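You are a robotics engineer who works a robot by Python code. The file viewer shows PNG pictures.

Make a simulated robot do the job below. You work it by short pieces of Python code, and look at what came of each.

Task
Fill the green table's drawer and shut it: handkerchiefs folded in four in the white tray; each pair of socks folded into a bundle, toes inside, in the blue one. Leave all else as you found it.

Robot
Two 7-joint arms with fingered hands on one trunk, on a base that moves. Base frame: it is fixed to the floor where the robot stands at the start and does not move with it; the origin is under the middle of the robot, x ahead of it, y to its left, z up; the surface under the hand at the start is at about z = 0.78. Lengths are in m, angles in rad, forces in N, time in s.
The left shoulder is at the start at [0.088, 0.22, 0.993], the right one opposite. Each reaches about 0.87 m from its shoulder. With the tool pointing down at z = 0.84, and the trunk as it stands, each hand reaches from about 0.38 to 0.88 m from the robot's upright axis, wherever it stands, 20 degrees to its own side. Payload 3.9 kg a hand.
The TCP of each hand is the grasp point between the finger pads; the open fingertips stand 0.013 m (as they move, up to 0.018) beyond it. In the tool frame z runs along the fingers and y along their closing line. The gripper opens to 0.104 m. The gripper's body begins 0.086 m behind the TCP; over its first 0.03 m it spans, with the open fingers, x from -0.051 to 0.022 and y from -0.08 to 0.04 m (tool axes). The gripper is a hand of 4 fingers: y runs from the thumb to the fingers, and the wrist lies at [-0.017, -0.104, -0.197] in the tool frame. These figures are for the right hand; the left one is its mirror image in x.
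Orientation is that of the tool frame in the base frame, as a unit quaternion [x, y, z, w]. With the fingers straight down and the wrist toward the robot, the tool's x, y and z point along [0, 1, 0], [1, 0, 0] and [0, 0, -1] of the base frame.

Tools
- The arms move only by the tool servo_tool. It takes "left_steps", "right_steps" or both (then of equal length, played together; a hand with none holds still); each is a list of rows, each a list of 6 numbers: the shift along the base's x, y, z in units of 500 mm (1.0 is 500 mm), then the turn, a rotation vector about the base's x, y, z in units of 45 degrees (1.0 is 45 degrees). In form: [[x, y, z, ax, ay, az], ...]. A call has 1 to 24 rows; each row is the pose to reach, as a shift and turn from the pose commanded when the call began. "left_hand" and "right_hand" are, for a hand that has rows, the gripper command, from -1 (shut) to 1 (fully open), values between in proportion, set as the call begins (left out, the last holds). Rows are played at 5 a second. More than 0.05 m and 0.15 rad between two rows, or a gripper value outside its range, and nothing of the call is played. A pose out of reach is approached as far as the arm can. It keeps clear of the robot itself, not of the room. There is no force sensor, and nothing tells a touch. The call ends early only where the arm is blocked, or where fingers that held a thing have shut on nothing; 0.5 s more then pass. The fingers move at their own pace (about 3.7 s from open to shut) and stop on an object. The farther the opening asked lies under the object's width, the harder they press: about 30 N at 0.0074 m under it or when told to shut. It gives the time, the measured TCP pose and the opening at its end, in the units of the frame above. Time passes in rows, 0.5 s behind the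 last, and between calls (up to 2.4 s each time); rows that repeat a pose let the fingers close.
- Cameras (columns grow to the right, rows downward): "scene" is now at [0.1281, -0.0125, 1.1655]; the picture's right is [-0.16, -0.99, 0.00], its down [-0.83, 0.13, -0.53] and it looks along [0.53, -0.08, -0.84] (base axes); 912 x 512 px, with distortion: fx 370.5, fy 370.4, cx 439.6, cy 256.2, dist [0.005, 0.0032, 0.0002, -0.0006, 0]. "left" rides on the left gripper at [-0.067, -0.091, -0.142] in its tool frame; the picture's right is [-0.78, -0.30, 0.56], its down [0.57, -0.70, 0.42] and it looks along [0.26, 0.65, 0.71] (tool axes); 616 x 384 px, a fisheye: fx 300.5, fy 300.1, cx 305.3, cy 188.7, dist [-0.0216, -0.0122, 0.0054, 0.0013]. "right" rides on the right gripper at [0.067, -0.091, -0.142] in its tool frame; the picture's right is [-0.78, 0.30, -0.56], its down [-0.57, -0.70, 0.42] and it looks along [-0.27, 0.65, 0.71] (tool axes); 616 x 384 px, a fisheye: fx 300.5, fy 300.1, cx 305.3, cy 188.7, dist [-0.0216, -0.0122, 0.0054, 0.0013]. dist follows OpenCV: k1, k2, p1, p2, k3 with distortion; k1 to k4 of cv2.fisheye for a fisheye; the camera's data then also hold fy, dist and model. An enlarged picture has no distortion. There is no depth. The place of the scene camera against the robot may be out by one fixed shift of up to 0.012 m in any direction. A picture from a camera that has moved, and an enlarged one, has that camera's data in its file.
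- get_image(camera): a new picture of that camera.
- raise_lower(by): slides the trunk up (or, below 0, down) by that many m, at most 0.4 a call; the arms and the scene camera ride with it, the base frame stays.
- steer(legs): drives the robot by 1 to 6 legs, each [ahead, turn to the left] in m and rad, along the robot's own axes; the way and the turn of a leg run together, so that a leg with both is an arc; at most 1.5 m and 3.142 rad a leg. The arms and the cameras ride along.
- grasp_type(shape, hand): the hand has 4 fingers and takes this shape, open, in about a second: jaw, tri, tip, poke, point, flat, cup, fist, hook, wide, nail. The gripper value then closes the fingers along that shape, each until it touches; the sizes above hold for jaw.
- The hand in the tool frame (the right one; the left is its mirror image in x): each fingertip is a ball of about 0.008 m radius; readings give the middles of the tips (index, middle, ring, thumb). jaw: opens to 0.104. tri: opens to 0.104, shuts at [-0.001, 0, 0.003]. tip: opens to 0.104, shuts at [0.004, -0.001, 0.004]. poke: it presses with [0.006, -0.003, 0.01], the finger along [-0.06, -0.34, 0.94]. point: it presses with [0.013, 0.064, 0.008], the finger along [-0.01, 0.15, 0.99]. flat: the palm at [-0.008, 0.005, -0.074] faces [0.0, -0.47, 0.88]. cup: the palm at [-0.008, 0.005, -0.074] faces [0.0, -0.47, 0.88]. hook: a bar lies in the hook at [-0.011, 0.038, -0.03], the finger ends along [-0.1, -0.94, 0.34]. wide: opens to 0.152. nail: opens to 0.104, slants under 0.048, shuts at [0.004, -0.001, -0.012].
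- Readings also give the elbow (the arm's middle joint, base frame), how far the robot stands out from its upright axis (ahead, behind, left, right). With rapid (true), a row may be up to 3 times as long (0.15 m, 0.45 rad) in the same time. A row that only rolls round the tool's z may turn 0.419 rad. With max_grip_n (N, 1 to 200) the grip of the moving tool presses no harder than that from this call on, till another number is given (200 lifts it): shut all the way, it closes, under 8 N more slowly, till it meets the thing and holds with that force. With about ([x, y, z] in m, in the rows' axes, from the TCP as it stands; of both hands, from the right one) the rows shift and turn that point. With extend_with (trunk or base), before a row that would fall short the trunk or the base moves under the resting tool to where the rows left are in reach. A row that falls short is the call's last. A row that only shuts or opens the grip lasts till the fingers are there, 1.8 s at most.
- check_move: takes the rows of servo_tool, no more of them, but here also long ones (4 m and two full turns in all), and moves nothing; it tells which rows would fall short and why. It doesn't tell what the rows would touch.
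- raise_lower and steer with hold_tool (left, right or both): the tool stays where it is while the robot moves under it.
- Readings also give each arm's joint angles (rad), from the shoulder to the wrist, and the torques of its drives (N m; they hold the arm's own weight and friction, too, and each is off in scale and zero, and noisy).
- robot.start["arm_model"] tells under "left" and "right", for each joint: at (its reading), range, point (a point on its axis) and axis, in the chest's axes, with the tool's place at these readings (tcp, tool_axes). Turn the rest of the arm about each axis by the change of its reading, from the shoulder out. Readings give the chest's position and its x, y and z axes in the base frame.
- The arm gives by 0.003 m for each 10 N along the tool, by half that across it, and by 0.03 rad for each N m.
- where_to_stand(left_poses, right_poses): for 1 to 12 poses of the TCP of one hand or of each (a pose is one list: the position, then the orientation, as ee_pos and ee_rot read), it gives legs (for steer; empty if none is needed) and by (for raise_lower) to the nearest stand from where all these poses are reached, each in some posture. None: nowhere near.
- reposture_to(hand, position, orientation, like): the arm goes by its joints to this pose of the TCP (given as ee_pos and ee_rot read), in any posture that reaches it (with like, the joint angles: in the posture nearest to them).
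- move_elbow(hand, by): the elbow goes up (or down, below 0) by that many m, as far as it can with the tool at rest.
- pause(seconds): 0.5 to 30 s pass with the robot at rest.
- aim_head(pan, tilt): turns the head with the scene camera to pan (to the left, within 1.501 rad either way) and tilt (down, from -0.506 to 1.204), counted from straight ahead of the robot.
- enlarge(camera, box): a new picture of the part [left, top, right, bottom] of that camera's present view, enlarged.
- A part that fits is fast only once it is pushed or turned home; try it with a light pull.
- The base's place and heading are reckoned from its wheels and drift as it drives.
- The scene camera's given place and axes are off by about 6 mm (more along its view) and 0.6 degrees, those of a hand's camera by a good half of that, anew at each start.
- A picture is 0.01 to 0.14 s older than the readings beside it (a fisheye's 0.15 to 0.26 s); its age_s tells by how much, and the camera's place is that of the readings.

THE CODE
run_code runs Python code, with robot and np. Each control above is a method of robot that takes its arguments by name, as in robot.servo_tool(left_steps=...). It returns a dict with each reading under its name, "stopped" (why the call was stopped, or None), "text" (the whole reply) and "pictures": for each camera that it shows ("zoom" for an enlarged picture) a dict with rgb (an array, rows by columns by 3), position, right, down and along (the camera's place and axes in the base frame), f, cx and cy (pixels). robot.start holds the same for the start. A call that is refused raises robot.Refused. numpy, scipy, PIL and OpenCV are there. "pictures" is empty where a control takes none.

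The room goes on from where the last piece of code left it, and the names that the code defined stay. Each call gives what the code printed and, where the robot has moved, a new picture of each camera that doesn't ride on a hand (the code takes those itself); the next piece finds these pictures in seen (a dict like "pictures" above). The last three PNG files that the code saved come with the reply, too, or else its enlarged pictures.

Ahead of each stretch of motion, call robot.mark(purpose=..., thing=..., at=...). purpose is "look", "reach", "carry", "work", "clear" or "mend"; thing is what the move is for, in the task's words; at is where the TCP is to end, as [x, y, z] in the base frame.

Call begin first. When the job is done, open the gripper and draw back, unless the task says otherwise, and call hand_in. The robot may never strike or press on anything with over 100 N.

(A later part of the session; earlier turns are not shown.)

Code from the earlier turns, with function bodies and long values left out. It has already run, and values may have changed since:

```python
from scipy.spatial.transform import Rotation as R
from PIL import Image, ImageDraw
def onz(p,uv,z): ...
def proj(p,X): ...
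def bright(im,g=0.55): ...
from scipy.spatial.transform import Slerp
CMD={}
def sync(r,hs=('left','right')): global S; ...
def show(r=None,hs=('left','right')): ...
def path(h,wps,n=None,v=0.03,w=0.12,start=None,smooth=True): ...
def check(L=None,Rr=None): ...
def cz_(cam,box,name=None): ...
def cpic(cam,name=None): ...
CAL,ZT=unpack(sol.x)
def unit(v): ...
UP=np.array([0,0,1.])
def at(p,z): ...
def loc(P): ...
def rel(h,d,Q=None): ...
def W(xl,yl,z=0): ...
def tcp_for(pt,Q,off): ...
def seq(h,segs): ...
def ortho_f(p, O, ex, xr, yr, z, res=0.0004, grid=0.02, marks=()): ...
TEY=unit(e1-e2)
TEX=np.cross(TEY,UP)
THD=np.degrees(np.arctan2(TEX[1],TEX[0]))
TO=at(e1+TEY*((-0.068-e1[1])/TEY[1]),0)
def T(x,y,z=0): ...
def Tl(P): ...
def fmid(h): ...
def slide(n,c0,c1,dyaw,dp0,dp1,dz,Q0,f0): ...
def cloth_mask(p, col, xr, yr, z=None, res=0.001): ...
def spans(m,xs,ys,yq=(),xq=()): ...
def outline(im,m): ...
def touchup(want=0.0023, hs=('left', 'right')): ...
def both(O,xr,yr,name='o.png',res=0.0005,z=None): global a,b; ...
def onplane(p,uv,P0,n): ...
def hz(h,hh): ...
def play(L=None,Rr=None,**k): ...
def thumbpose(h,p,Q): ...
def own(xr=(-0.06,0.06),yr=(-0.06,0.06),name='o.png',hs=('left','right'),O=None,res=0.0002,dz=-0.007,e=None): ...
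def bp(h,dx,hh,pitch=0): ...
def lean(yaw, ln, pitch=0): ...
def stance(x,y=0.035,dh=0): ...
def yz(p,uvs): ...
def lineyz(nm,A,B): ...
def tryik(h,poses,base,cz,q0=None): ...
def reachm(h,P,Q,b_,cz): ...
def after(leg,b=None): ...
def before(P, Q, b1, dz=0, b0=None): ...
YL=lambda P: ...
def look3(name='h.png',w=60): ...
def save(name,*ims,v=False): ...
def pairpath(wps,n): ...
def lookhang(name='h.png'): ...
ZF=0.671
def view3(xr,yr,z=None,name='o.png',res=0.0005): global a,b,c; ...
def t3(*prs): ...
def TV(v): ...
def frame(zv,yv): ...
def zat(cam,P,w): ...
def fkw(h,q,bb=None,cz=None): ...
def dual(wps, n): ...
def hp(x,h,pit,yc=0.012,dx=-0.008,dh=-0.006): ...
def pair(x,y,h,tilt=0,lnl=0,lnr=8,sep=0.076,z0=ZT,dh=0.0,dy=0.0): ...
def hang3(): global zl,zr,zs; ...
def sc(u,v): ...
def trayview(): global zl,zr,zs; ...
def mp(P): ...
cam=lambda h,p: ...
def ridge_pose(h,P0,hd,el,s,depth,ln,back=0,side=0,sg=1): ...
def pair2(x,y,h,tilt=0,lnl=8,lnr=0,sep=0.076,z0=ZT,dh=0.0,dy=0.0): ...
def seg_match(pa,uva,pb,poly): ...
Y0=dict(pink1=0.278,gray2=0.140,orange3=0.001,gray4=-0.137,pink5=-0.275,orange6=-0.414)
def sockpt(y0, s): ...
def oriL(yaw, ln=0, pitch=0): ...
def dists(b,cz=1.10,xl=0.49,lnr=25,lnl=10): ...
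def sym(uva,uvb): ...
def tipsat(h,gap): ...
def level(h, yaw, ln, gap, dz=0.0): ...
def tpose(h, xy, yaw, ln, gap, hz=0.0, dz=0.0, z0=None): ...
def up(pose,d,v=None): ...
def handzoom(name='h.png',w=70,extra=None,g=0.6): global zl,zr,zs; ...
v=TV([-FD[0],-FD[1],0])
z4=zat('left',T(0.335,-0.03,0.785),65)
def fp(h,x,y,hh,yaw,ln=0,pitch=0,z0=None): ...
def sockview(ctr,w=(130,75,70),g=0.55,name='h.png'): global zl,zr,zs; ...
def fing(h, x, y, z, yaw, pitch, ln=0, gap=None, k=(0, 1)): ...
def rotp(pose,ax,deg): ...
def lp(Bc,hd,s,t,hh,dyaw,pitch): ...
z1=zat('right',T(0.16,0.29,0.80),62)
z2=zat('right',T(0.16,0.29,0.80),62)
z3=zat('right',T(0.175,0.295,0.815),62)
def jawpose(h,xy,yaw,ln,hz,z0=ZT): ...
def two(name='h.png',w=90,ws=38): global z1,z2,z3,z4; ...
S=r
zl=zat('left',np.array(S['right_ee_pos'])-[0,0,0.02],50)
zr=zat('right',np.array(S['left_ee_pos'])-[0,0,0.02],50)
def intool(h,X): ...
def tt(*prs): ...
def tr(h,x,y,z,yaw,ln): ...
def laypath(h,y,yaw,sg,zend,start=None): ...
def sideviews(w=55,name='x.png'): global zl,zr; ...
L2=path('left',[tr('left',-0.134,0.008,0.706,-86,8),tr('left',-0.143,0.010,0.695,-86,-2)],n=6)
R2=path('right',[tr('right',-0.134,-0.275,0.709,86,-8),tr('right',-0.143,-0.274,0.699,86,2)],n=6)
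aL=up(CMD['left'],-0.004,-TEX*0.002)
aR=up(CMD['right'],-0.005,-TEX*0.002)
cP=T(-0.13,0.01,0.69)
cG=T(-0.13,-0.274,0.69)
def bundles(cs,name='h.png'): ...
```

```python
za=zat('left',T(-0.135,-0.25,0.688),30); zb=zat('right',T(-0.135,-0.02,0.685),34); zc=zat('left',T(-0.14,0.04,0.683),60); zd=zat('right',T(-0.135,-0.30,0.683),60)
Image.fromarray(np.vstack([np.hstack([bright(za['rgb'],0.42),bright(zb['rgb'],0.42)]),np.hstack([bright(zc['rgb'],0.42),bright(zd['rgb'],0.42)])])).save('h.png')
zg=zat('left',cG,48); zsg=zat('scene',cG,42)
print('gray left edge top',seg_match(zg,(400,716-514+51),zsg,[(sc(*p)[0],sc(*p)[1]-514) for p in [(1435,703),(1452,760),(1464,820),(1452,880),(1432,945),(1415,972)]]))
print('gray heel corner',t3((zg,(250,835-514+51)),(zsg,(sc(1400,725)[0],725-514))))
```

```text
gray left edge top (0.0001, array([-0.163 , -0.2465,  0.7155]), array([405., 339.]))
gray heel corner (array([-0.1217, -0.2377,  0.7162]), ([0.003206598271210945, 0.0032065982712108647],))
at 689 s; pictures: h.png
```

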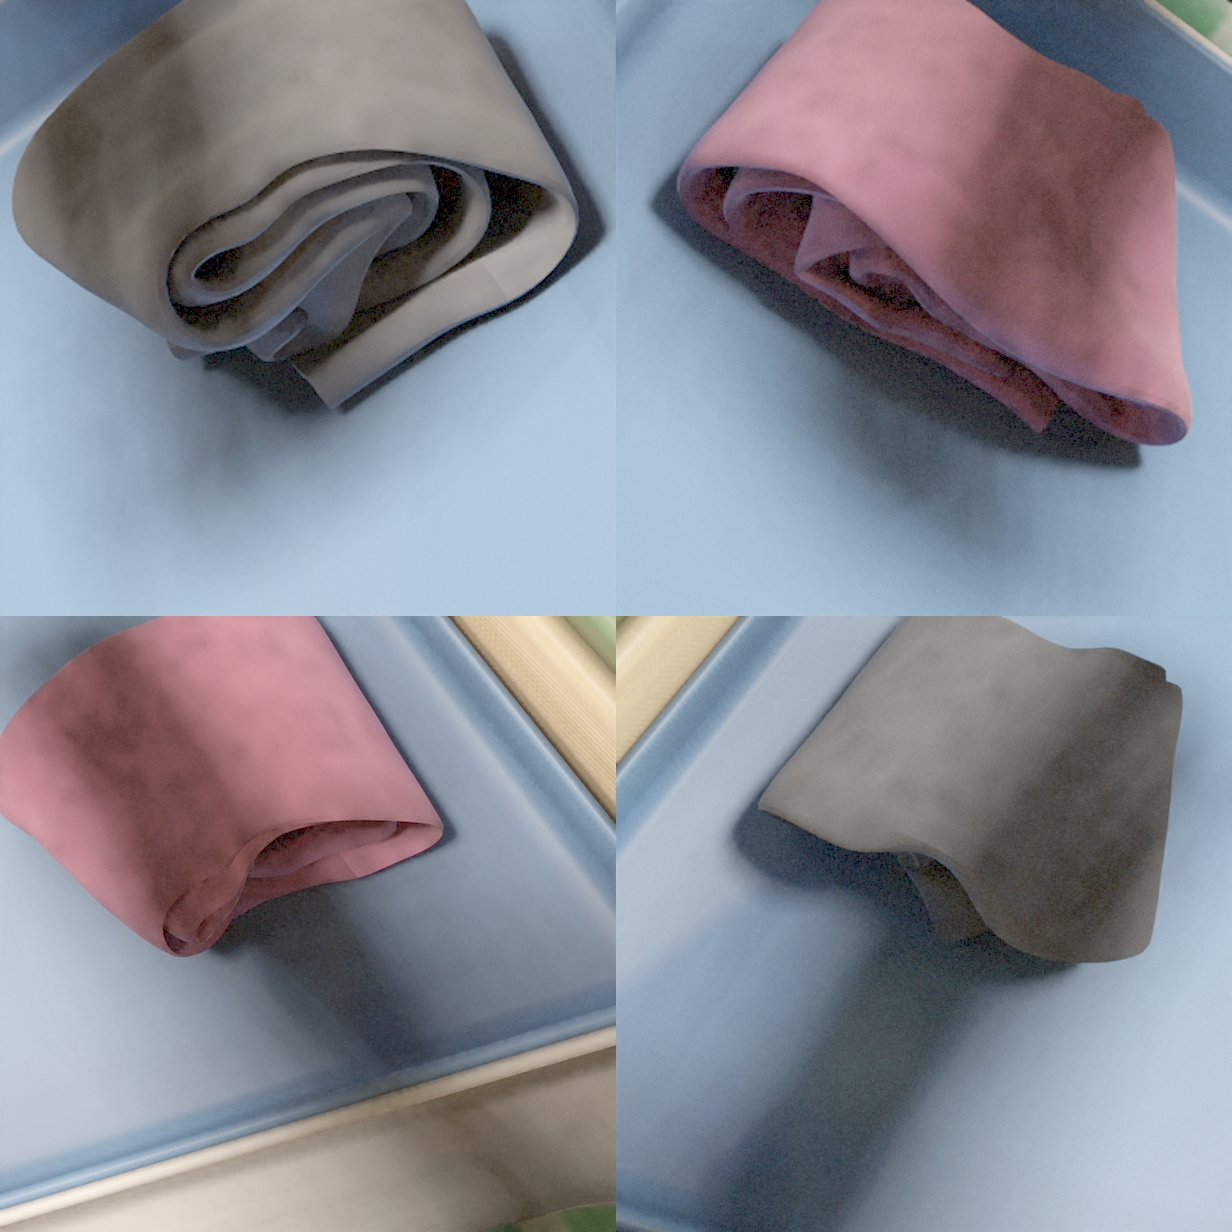

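```python
from scipy.optimize import least_squares
b0=S['robot x, y, heading']; bt=stance(-0.252,-0.125,8)
def res(p):
    b=after([p[2],bt[2]-b0[2]-p[1]],after([p[0],p[1]],b0)); return [b[0]-bt[0],b[1]-bt[1],0.3*(p[0]-p[2])]
s_=least_squares(res,[0.12,-0.6,0.12]).x
legs=[[s_[0],s_[1]],[s_[2],bt[2]-b0[2]-s_[1]]]; b1=after(legs[1],after(legs[0])); print(np.round(legs,3),Tl(np.r_[b1[:2],0]))
for k in ('orange6','orange3'):
    a=tpose('left',sockpt(Y0[k],0.062),-56.5,6,0.0); c=tpose('right',(0.495,Y0[k]),84,-25,0.036)
    print(k,reachm('left',*a,b1,1.134),reachm('right',*c,b1,1.134))
y0=Y0['orange6']
gL=tpose('left',sockpt(y0,0.044)-[0.002,0.001],-56.5,7,0.038,hz=-0.002); gR=tpose('right',(0.495,y0),84,-25,0.036,hz=0.007)
hL=before(*up(gL,0.075),b1); hR=before(*up(gR,0.075),b1)
print(Tl(hL[0]),Tl(hR[0]))
L=path('left',[(CMD['left'][0]+UP*0.025+TEX*0.07-TEY*0.04,Slerp([0,1],R.concatenate([CMD['left'][1],hL[1]]))(0.3)),hL],n=14)
Rr=path('right',[(CMD['right'][0]+UP*0.025+TEX*0.09-TEY*0.04,Slerp([0,1],R.concatenate([CMD['right'][1],hR[1]]))(0.3)),hR],n=14)
check(L,Rr)
```

```text
[[ 0.129 -0.635]
 [ 0.129  0.814]] [-0.252 -0.125]
orange6 0.5987665647441787 0.613043055830339
orange3 0.5110509204221048 0.6196289617664636
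[ 0.0551 -0.3328] [ 0.1909 -0.463 ]
every row is in reach
left fingertips at the last pose, as now bent (base frame): [[0.445, -0.46, 0.857], [0.467, -0.452, 0.86], [0.488, -0.445, 0.867], [0.421, -0.35, 0.856]]
right fingertips at the last pose, as now bent (base frame): [[0.574, -0.488, 0.869], [0.593, -0.494, 0.879], [0.612, -0.502, 0.893], [0.547, -0.599, 0.866]]
at 689 s; pictures: scene
```

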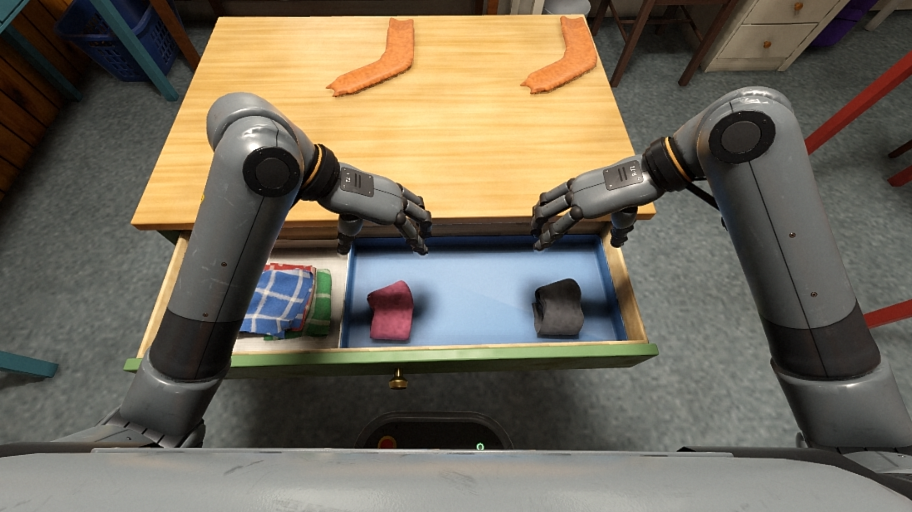

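```python
bt=stance(-0.235,-0.125,10)
s_=least_squares(res,[0.12,-0.6,0.12]).x
legs=[[s_[0],s_[1]],[s_[2],bt[2]-b0[2]-s_[1]]]
robot.mark(purpose='reach',thing='orange sock',at=[float(x) for x in gL[0]])
r=robot.steer(legs=[[float(a),float(b)] for a,b in legs]); sync(r); print(r['stopped'])
robot.grasp_type(shape='tri',hand='left'); robot.grasp_type(shape='tri',hand='right')
r=robot.aim_head(pan=-0.2,tilt=0.85); S=r
b=S['robot x, y, heading']; print(Tl(np.r_[b[:2],0]),np.degrees(b[2])-THD)
for k in ('orange6','orange3'):
    a=tpose('left',sockpt(Y0[k],0.062),-56.5,6,0.0); c=tpose('right',(0.497,Y0[k]),84,-26,0.036)
    print(k,reachm('left',*a,b,1.134),reachm('right',*c,b,1.134))
p0=cpic('scene'); ims=[]
for yr in ((-0.06,0.19),(-0.48,-0.22)):
    cs=np.array([T(x,y,ZT) for x in (0.27,0.61) for y in yr]); uv=proj(p0,cs)
    lo=np.maximum(uv.min(0)-2,0); hi=np.minimum(uv.max(0)+2,[911,511])
    c=cz_('scene',[lo[0],lo[1],hi[0],hi[1]])
    ims.append(ortho_f(c,TO,TEX,(0.27,0.61),(-yr[1],-yr[0]),ZT+0.004,res=0.00056,grid=0.02))
save('o.png',*ims)
```

```text
None
[-0.2355 -0.1301] 9.164226125241962
orange6 0.5872951095681955 0.5929035411315707
orange3 0.5008662964774955 0.6017594396609892
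at 697 s; pictures: scene, o.png
```

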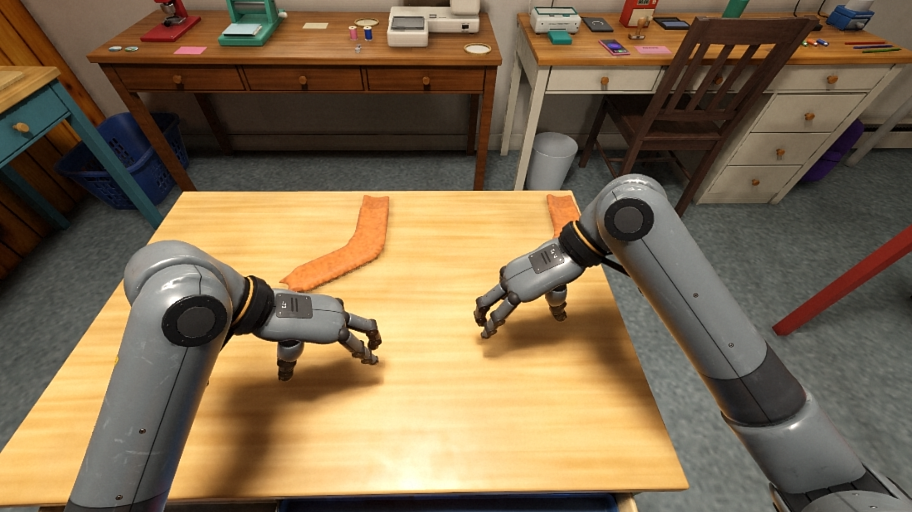

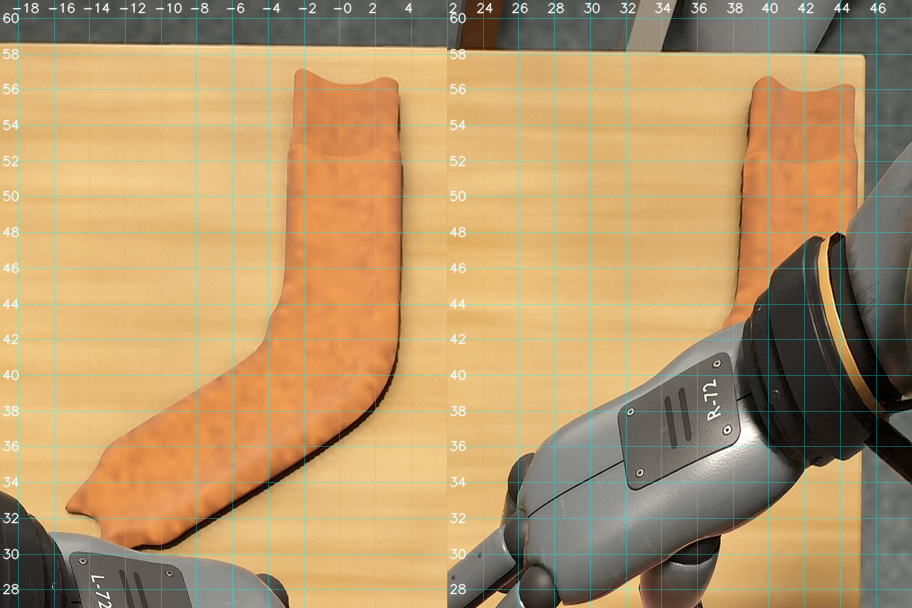

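```python
Y0['orange3']=-0.002; Y0['orange6']=-0.417; y0=Y0['orange6']
gL=tpose('left',sockpt(y0,0.044)-[0.005,0.001],-56.5,5,0.038,hz=-0.002); gR=tpose('right',(0.497,y0),85,-25,0.036,hz=0.007)
L=path('left',[up(gL,0.065,-v*0.04-TEX*0.03),up(gL,0.035)],n=15); Rr=path('right',[up(gR,0.065,-TEX*0.06-TEY*0.01),up(gR,0.035)],n=15)
print(np.round([np.linalg.norm(a[0]-b[0]) for a,b in zip(L,Rr)],2))
check(L+[gL,(gL[0]+v*0.015,gL[1])],Rr+[gR,gR])
```

```text
[0.28 0.28 0.27 0.27 0.27 0.26 0.26 0.25 0.24 0.23 0.22 0.21 0.21 0.2  0.19]
every row is in reach
left fingertips at the last pose, as now bent (base frame): [[0.741, -0.472, 0.783], [0.764, -0.465, 0.785], [0.743, -0.398, 0.843], [0.696, -0.365, 0.783]]
right fingertips at the last pose, as now bent (base frame): [[0.868, -0.461, 0.795], [0.889, -0.463, 0.804], [0.873, -0.534, 0.859], [0.863, -0.58, 0.791]]
at 699 s; pictures: scene
```

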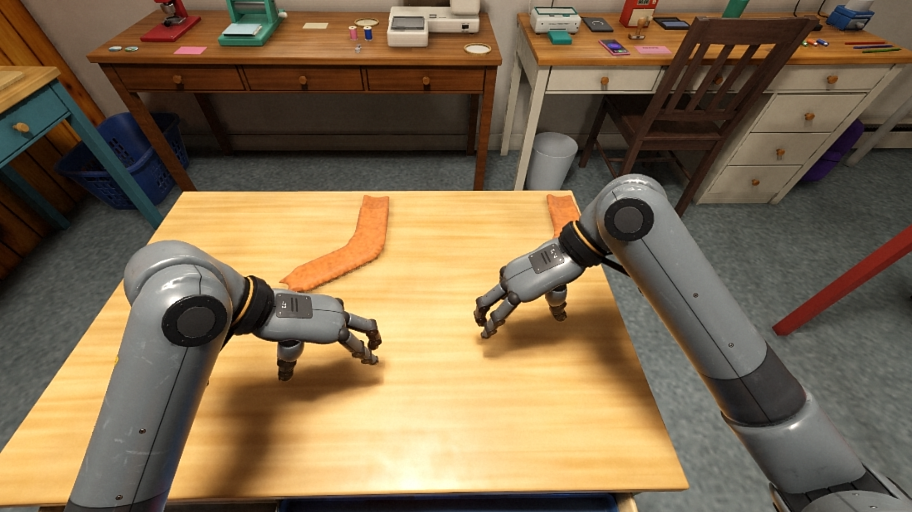

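```python
play(L,Rr,gl=0.038,gr=0.036,max_grip_n=18)
view3((0.28,0.60),(-0.48,-0.23),z=ZT+0.004,res=0.0005)
```

```text
t 704.8 stopped: None base [0.1646, -0.1791, 0.083] cz 1.1323
left [0.7181, -0.405, 0.8209] err [ 0.3 -0.3  0. ] ang 0.008 gap 0.0385 q [ 1.11 -0.04 -1.14  1.21  0.75 -0.96  0.23] 
   tips [[-0.0085, 0.027, 0.0037], [0.0113, 0.0262, 0.0037], [0.0303, -0.0072, -0.0546], [-0.0003, -0.0278, 0.0025]] tipz [0.8172 0.8189 0.8778 0.8176]
right [0.8702, -0.5213, 0.8322] err [-0.5 -0.1 -0.8] ang 0.006 gap 0.0365 q [ 0.59  0.72  0.08  1.15  1.33 -1.4  -1.61] 
   tips [[0.009, 0.0259, 0.0041], [-0.011, 0.0253, 0.0036], [-0.0293, -0.0072, -0.0544], [-0.0005, -0.0274, 0.0033]] tipz [0.8271 0.8359 0.893  0.8269]
at 705 s; pictures: scene, o.png
```

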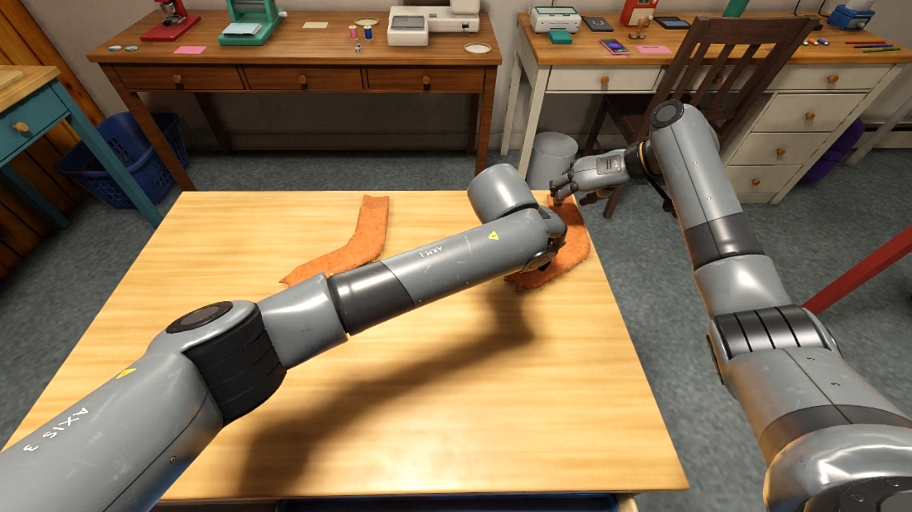

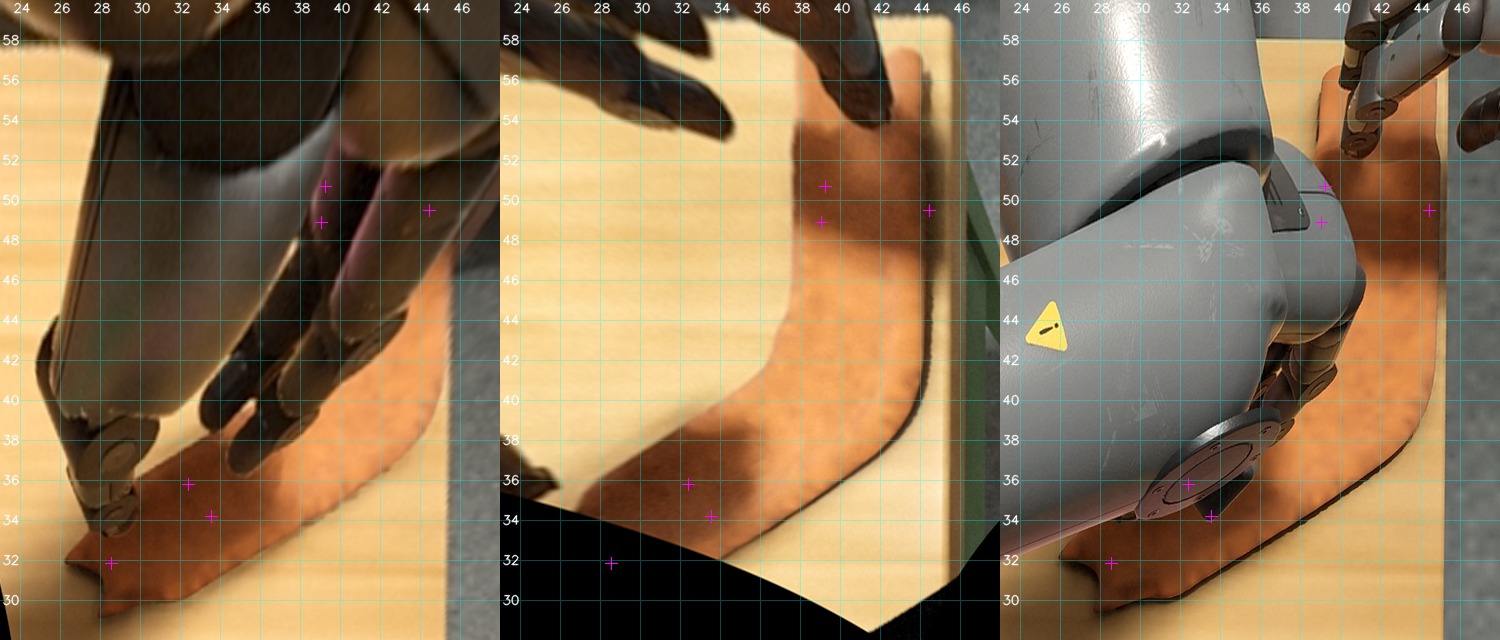

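```python
gR=(gR[0]-TEY*0.002,gR[1])
play(path('left',[gL],n=5),path('right',[gR],n=5))
handzoom(w=90)
```

```text
t 706.5 stopped: None base [0.1646, -0.1791, 0.081] cz 1.1333
left [0.7167, -0.4049, 0.7901] err [-1.1 -0.2  4.2] ang 0.002 gap 0.0387 q [ 1.13 -0.03 -1.26  1.15  0.8  -0.85  0.28] 
   tips [[-0.0085, 0.027, 0.0037], [0.0113, 0.0262, 0.0037], [0.0303, -0.0072, -0.0546], [0.0012, -0.0282, 0.0021]] tipz [0.7866 0.7883 0.8469 0.7872]
right [0.8692, -0.523, 0.8005] err [-1.4  0.2  2.5] ang 0.006 gap 0.0355 q [ 0.57  0.69  0.06  1.09  1.32 -1.35 -1.68] 
   tips [[0.009, 0.0259, 0.0041], [-0.011, 0.0253, 0.0036], [-0.0293, -0.0072, -0.0544], [-0.0006, -0.0271, 0.0026]] tipz [0.7952 0.8042 0.8613 0.796 ]
at 706 s; pictures: scene, h.png
```

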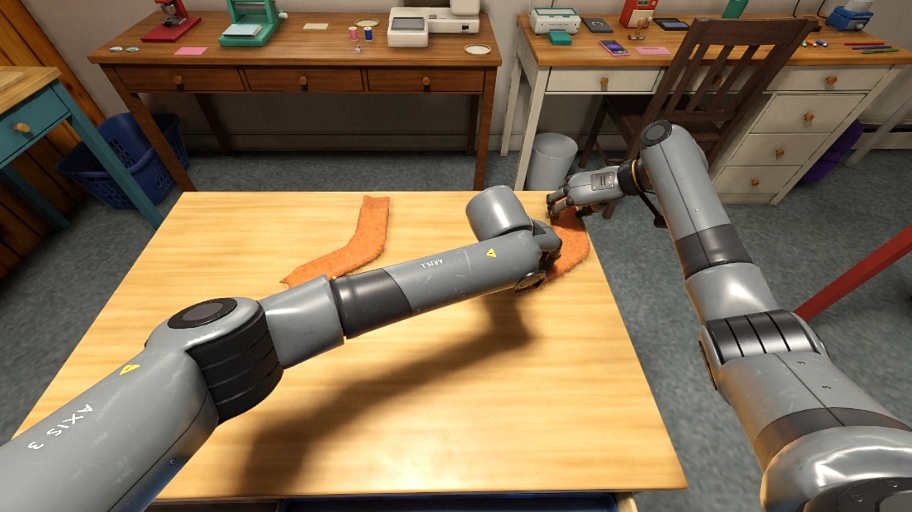

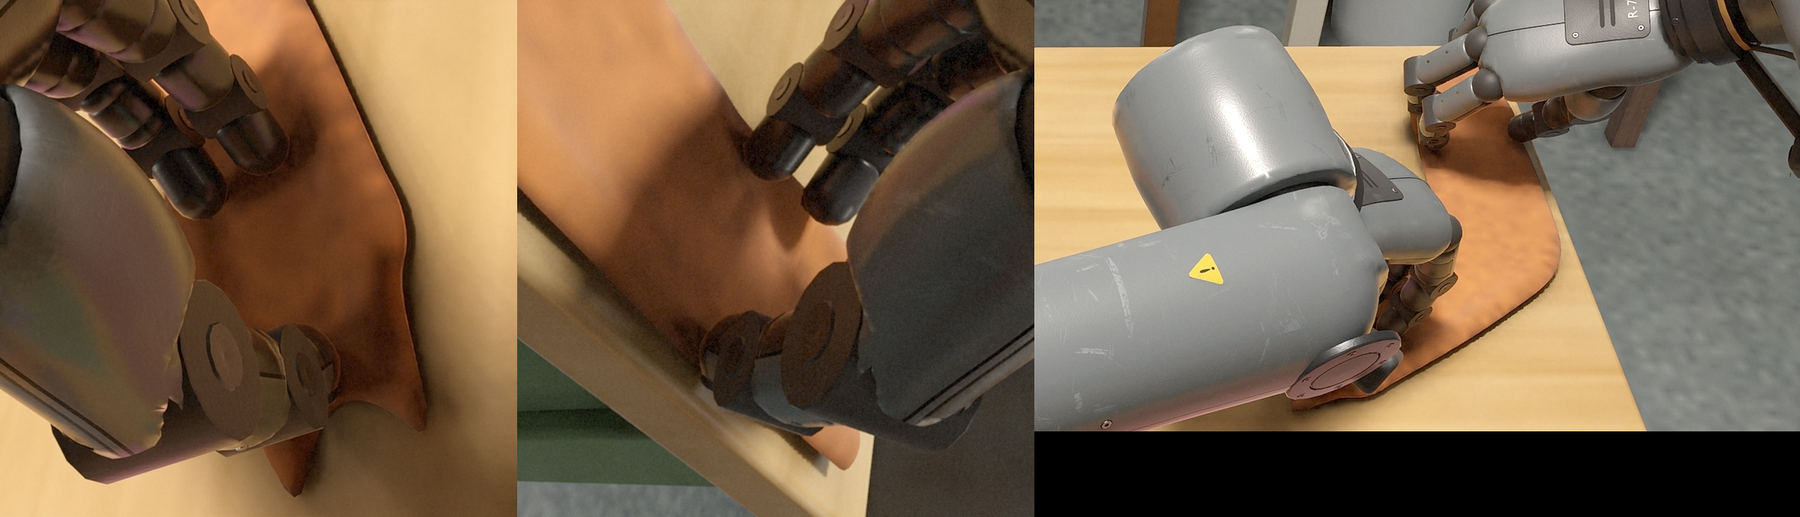

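```python
gR=up(gR,-0.001)
L=[(gL[0]+v*d,gL[1]) for d in (0.005,0.008,0.011,0.013,0.015,0.015,0.015,0.015,0.015)]
robot.mark(purpose='work',thing='orange sock',at=[float(x) for x in L[-1][0]])
play(L,[gR]*len(L),gl=0.0,gr=0.0)
pL=CMD['left']; pR=CMD['right']
L,Rr=dual([(up(pL,0.035,TEY*0.006),up(pR,0.035,TEY*0.006)),(up(pL,0.07,TEY*0.05),rotp(up(pR,0.068,TEY*0.05),TEY,-6))],8)
robot.mark(purpose='carry',thing='orange sock',at=[float(x) for x in L[-1][0]])
play(L,Rr)
handzoom(w=130)
```

```text
t 708.8 stopped: None base [0.1646, -0.1791, 0.081] cz 1.1331
left [0.7241, -0.4187, 0.7908] err [-1.  -0.9  4.9] ang 0.004 gap 0.0 q [ 1.27 -0.05 -1.39  1.07  0.94 -0.74  0.34] 
   tips [[-0.007, 0.0036, 0.0062], [0.0113, 0.0011, 0.0052], [0.0302, -0.0071, -0.0574], [0.0008, -0.0097, 0.0044]] tipz [0.7841 0.7867 0.8504 0.7861]
right [0.8692, -0.5222, 0.8007] err [-1.4  1.   3.7] ang 0.007 gap 0.0 q [ 0.58  0.69  0.06  1.09  1.32 -1.35 -1.68] 
   tips [[0.0068, 0.005, 0.0051], [-0.0113, 0.003, 0.0042], [-0.0298, -0.0069, -0.0585], [-0.0005, -0.0025, 0.0029]] tipz [0.7937 0.802  0.8654 0.7981]
t 711.0 stopped: None base [0.1646, -0.1791, 0.083] cz 1.1331
left [0.7289, -0.3684, 0.8561] err [-0.1 -0.4  0.2] ang 0.002 gap 0.0 q [ 1.3   0.19 -1.31  1.39  0.97 -0.87  0.37] 
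   tips [[-0.007, 0.0036, 0.0062], [0.0113, 0.0011, 0.0052], [0.0304, -0.004, -0.0639], [0.0008, -0.0097, 0.0044]] tipz [0.8494 0.8519 0.9222 0.8515]
right [0.8745, -0.4734, 0.8648] err [-0.  -0.1 -0.2] ang 0.006 gap 0.0 q [ 0.51  0.67  0.07  1.4   1.26 -1.32 -1.49] 
   tips [[0.007, 0.0024, 0.0038], [-0.0113, 0.003, 0.0042], [-0.0304, -0.0075, -0.0551], [-0.0021, -0.0071, 0.0033]] tipz [0.8582 0.8673 0.9267 0.8624]
at 712 s; pictures: scene, h.png
```

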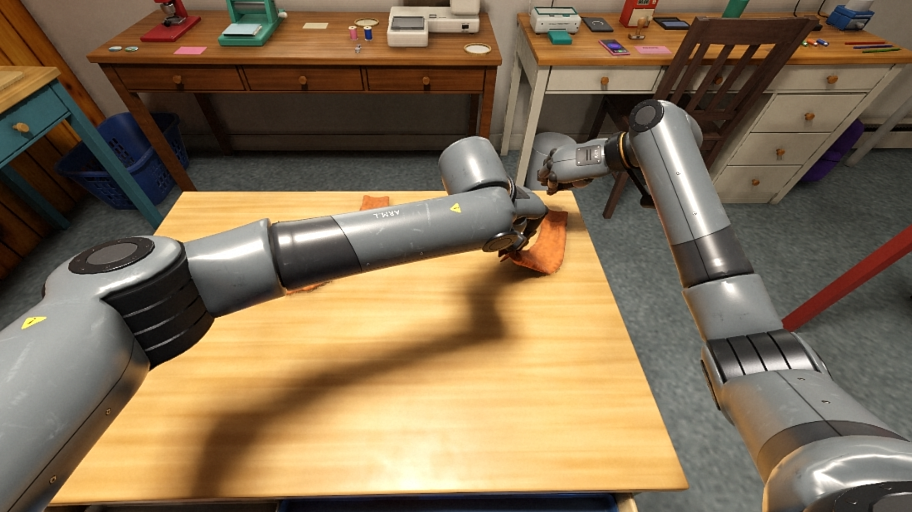

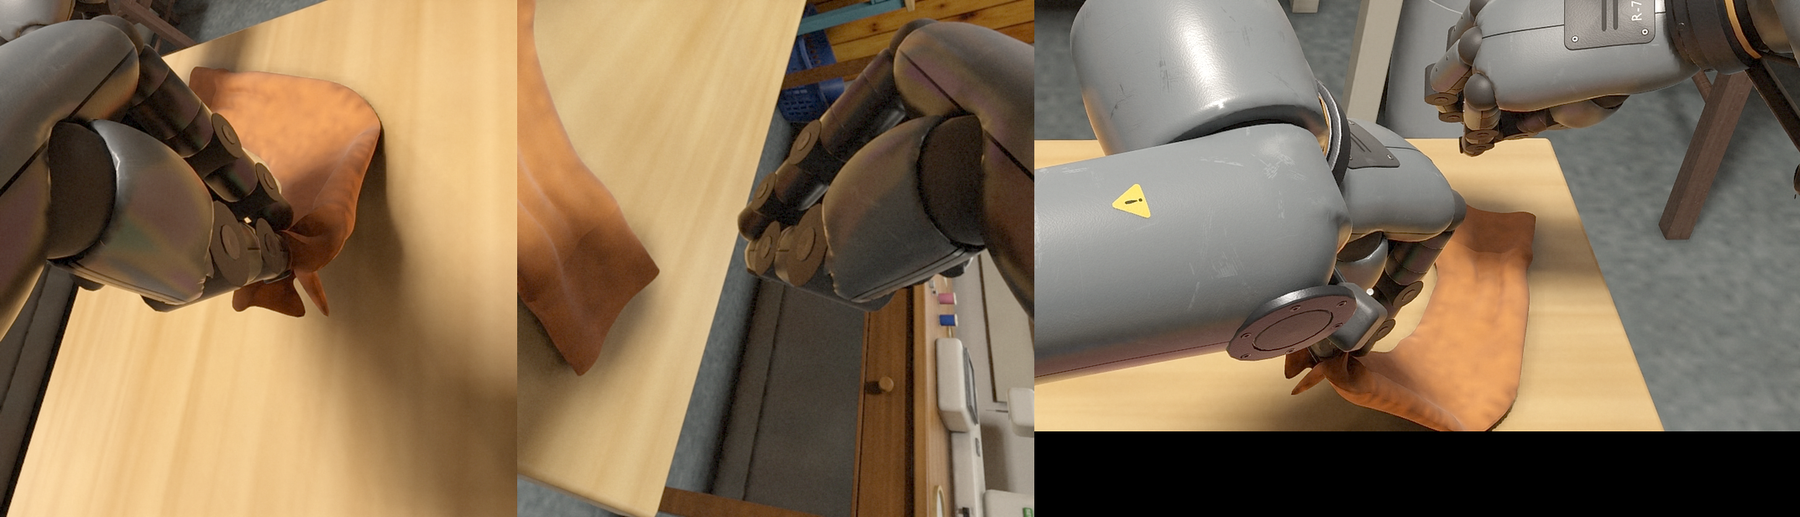

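```python
view3((0.30,0.58),(-0.46,-0.22),z=ZT+0.004,res=0.0005)
print(Tl(CMD['left'][0]),Tl(CMD['right'][0]))
```

```text
[ 0.3421 -0.2739] [ 0.4954 -0.3674]
at 715 s; pictures: o.png
```

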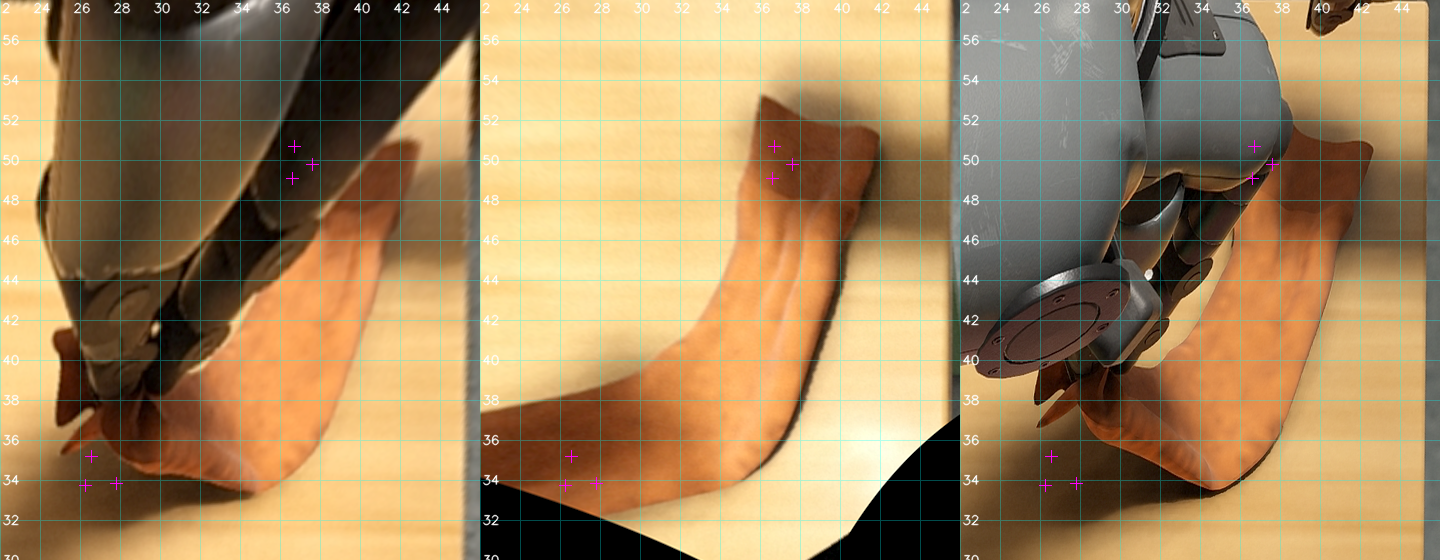

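```python
gR=tpose('right',(0.455,-0.3815),74,-12,0.038,hz=0.005)
lL=fp('left',0.331,-0.252,0.034,-69,5,0)
robot.mark(purpose='mend',thing='orange sock',at=[float(x) for x in gR[0]])
L=path('left',[lL],n=7); L=L+[L[-1]]*3; Rr=path('right',[up(gR,0.05,TEX*0.012),up(gR,0.025)],n=10)
check(L,Rr)
play(L,Rr,gr=0.038)
view3((0.30,0.58),(-0.46,-0.22),z=ZT+0.004,res=0.0005)
```

```text
every row is in reach
left fingertips at the last pose, as now bent (base frame): [[0.714, -0.354, 0.807], [0.731, -0.346, 0.808], [0.742, -0.338, 0.879], [0.718, -0.34, 0.808]]
right fingertips at the last pose, as now bent (base frame): [[0.827, -0.478, 0.815], [0.844, -0.483, 0.819], [0.845, -0.497, 0.884], [0.832, -0.49, 0.818]]
t 717.5 stopped: None base [0.1646, -0.1791, 0.081] cz 1.1331
left [0.719, -0.3482, 0.8118] err [-0.7  0.3  0.2] ang 0.006 gap 0.0 q [ 1.25  0.22 -1.34  1.36  1.16 -0.81  0.02] 
   tips [[-0.007, 0.0036, 0.0062], [0.0113, 0.0011, 0.0052], [0.0304, -0.004, -0.0639], [0.0008, -0.0097, 0.0044]] tipz [0.805  0.8076 0.8781 0.8075]
right [0.8316, -0.4824, 0.8201] err [-0.9 -0.2 -0.1] ang 0.006 gap 0.0394 q [ 0.47  0.68  0.03  1.4   1.2  -1.41 -1.15] 
   tips [[0.0083, 0.0273, 0.0038], [-0.0107, 0.0265, 0.0038], [-0.0298, -0.0071, -0.054], [-0.0002, -0.0286, 0.0015]] tipz [0.816  0.82   0.8788 0.8172]
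at 718 s; pictures: scene, o.png
```

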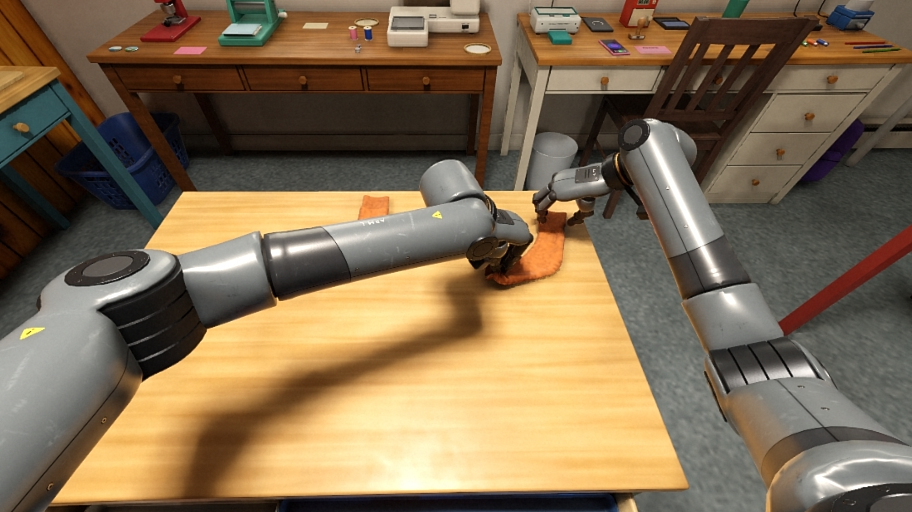

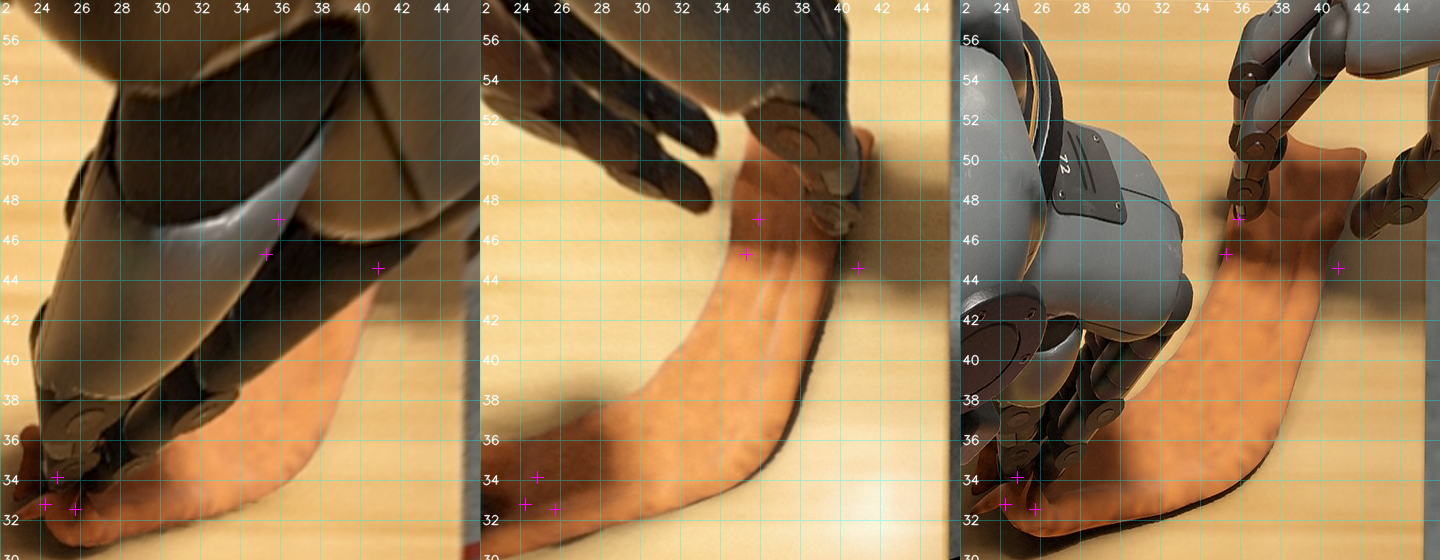

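```python
gR=tpose('right',(0.454,-0.380),74,-12,0.033,hz=0.003)
play(None,path('right',[gR],n=5),gr=0.033)
z1=zat('right',np.array(S['right_ee_pos']),90)
play(None,[gR],gr=0.0)
z2=zat('right',np.array(S['right_ee_pos']),90); z3=zat('scene',np.array(S['right_ee_pos']),35)
save('h.png',bright(z1['rgb'],0.6),bright(z2['rgb'],0.6),bright(z3['rgb'][:,180:730],0.6))
```

```text
t 719.0 stopped: None base [0.1645, -0.1791, 0.081] cz 1.1332
right [0.831, -0.4808, 0.799] err [-0.5 -0.2  5.8] ang 0.012 gap 0.034 q [ 0.46  0.66  0.01  1.37  1.18 -1.37 -1.18] 
   tips [[0.0091, 0.0238, 0.0037], [-0.0112, 0.0252, 0.0042], [-0.0298, -0.0071, -0.054], [-0.0006, -0.0253, 0.0017]] tipz [0.7946 0.7986 0.8578 0.7962]
t 721.3 stopped: None base [0.1646, -0.1791, 0.081] cz 1.133
right [0.8309, -0.4809, 0.7992] err [-0.6 -0.3  6. ] ang 0.007 gap 0.0 q [ 0.46  0.66  0.02  1.36  1.19 -1.37 -1.18] 
   tips [[0.0071, 0.0021, 0.0033], [-0.0108, 0.0027, 0.0047], [-0.0295, -0.0065, -0.0587], [-0.0021, -0.0114, 0.004]] tipz [0.7946 0.7971 0.8624 0.7951]
at 721 s; pictures: scene, h.png
```

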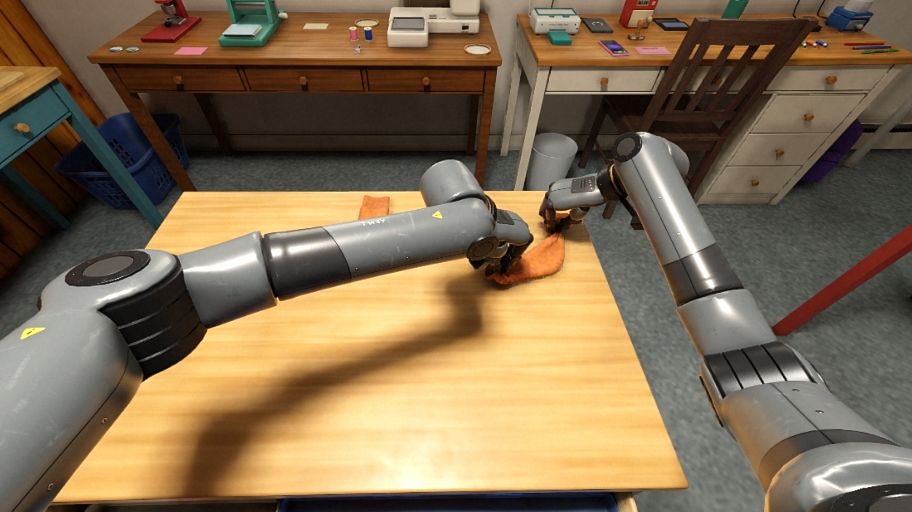

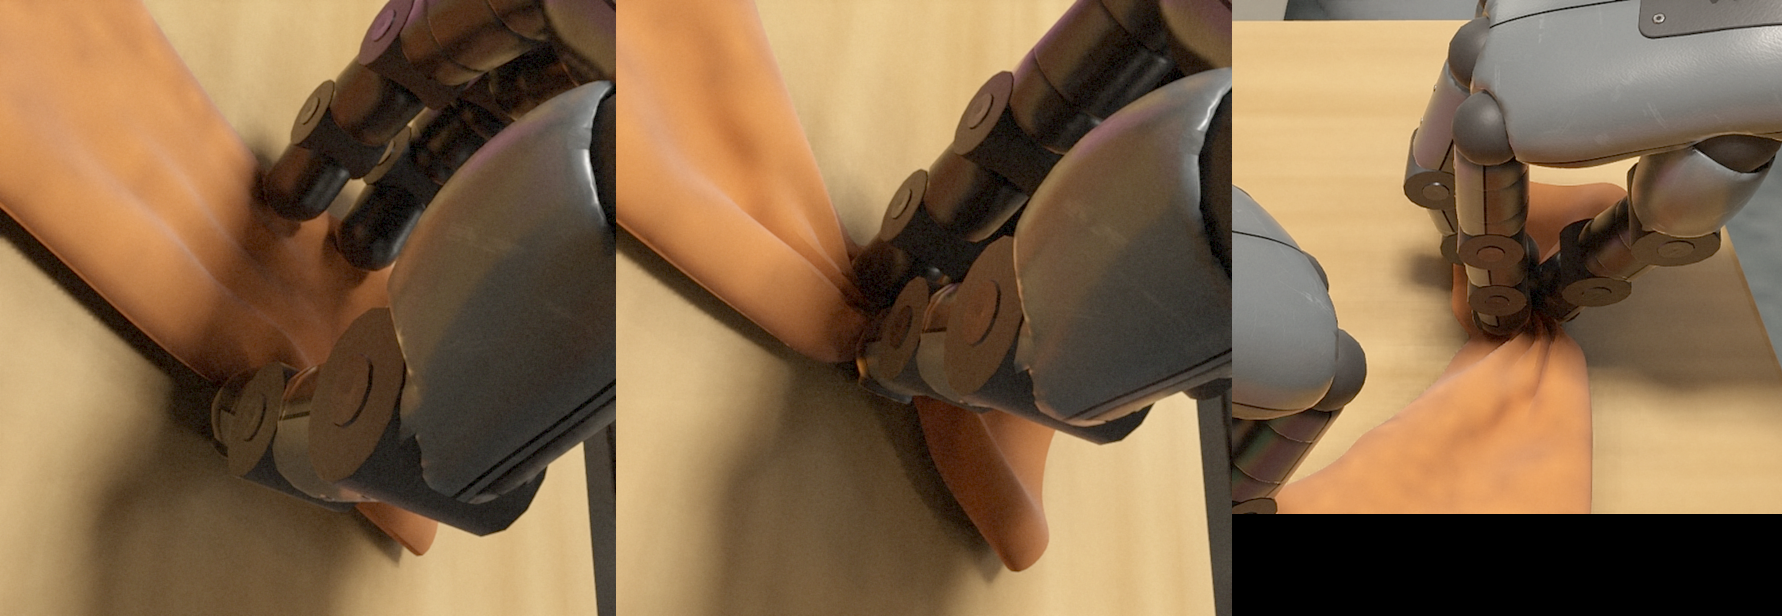

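```python
sh=TEY*(Y0['orange3']-Y0['orange6'])+TEX*0.003
qL=(pL[0]+sh,pL[1])
qR=(T(0.507,Y0['orange3']-0.001,0.7975)-at(CAL['right'][6:9],0),R.from_rotvec(np.radians(-8)*TEY)*R.from_euler('z',14,degrees=True)*gR[1])
leg=[0.0,np.radians(8)]; b1=after(leg)
print(reachm('left',*qL,b1,1.134),reachm('right',*qR,b1,1.134),np.linalg.norm(qL[0]-qR[0]),np.linalg.norm(CMD['left'][0]-CMD['right'][0]))
eL=up(qL,0.07,TEX*0.012); eR=rotp(up(qR,0.066,TEX*0.012),TEY,-5)
bL_,bR_=before(*eL,b1),before(*eR,b1)
w0=(up(CMD['left'],0.03,TEY*0.01),up(CMD['right'],0.05,TEY*0.01))
L,Rr=dual([w0,(bL_,bR_)],18)
print(np.round([np.linalg.norm(a[0]-b[0]) for a,b in zip(L,Rr)],3))
check(L,Rr)
```

```text
0.5325218073024196 0.5986871840806345 0.1872419803315123 0.174066597892869
[0.174 0.173 0.173 0.173 0.173 0.173 0.174 0.174 0.175 0.176 0.177 0.179 0.18  0.182 0.183 0.185 0.186 0.187]
every row is in reach
left fingertips at the last pose, as now bent (base frame): [[0.786, -0.098, 0.851], [0.802, -0.089, 0.852], [0.811, -0.077, 0.923], [0.789, -0.083, 0.852]]
right fingertips at the last pose, as now bent (base frame): [[0.925, -0.214, 0.857], [0.941, -0.218, 0.864], [0.929, -0.228, 0.929], [0.93, -0.229, 0.86]]
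at 721 s; pictures: scene
```

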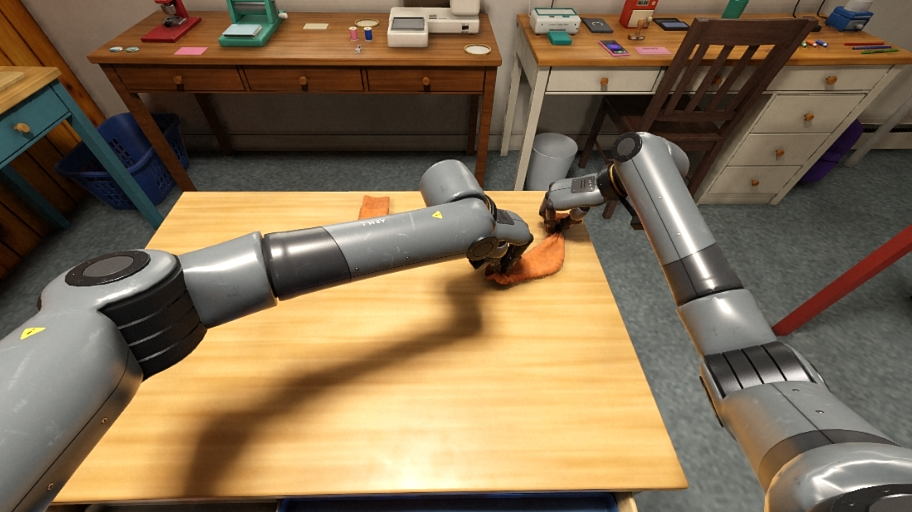

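```python
qR=(qR[0]-TEX*0.005,qR[1])
eR=rotp(up(qR,0.066,TEX*0.012),TEY,-5); bR_=before(*eR,b1)
L,Rr=dual([w0,(bL_,bR_)],18)
robot.mark(purpose='carry',thing='orange sock',at=[float(x) for x in qL[0]])
play(L,Rr,quiet=True)
r=robot.steer(legs=[[0.0,float(leg[1])]]); sync(r); show()
b=S['robot x, y, heading']; print(Tl(np.r_[b[:2],0]),np.degrees(b[2])-THD, Tl(CMD['left'][0]),Tl(eL[0]),Tl(CMD['right'][0]),Tl(eR[0]))
sockview(T(0.45,0.03,0.83),w=(130,130,55),g=0.55)
view3((0.28,0.60),(-0.08,0.19),z=ZT+0.004,res=0.0005)
```

```text
t 727.0 stopped: None base [0.1661, -0.1731, 0.225] cz 1.1325
left [0.7728, -0.0038, 0.8562] err [0. 0. 0.] ang 0.000 gap 0.0 q [ 1.12  0.81 -1.12  1.59  1.52 -0.87 -0.42] 
   tips [[-0.007, 0.0036, 0.0062], [0.0113, 0.0011, 0.0052], [0.0304, -0.004, -0.0639], [0.0008, -0.0097, 0.0044]] tipz [0.8495 0.8521 0.9224 0.8515]
right [0.9226, -0.1087, 0.8636] err [0. 0. 0.] ang 0.000 gap 0.0 q [ 0.83  0.34 -0.34  1.23  0.86 -1.12 -0.96] 
   tips [[0.0071, 0.0021, 0.0033], [-0.0108, 0.0027, 0.0047], [-0.0299, -0.0036, -0.0648], [-0.0007, -0.0113, 0.0032]] tipz [0.8577 0.8641 0.9346 0.8603]
[-0.2345 -0.124 ] 17.41481837512582 [0.357  0.0926] [0.3571 0.0911] [ 0.5146 -0.0001] [ 0.5144 -0.0014]
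at 728 s; pictures: scene, h.png, o.png
```

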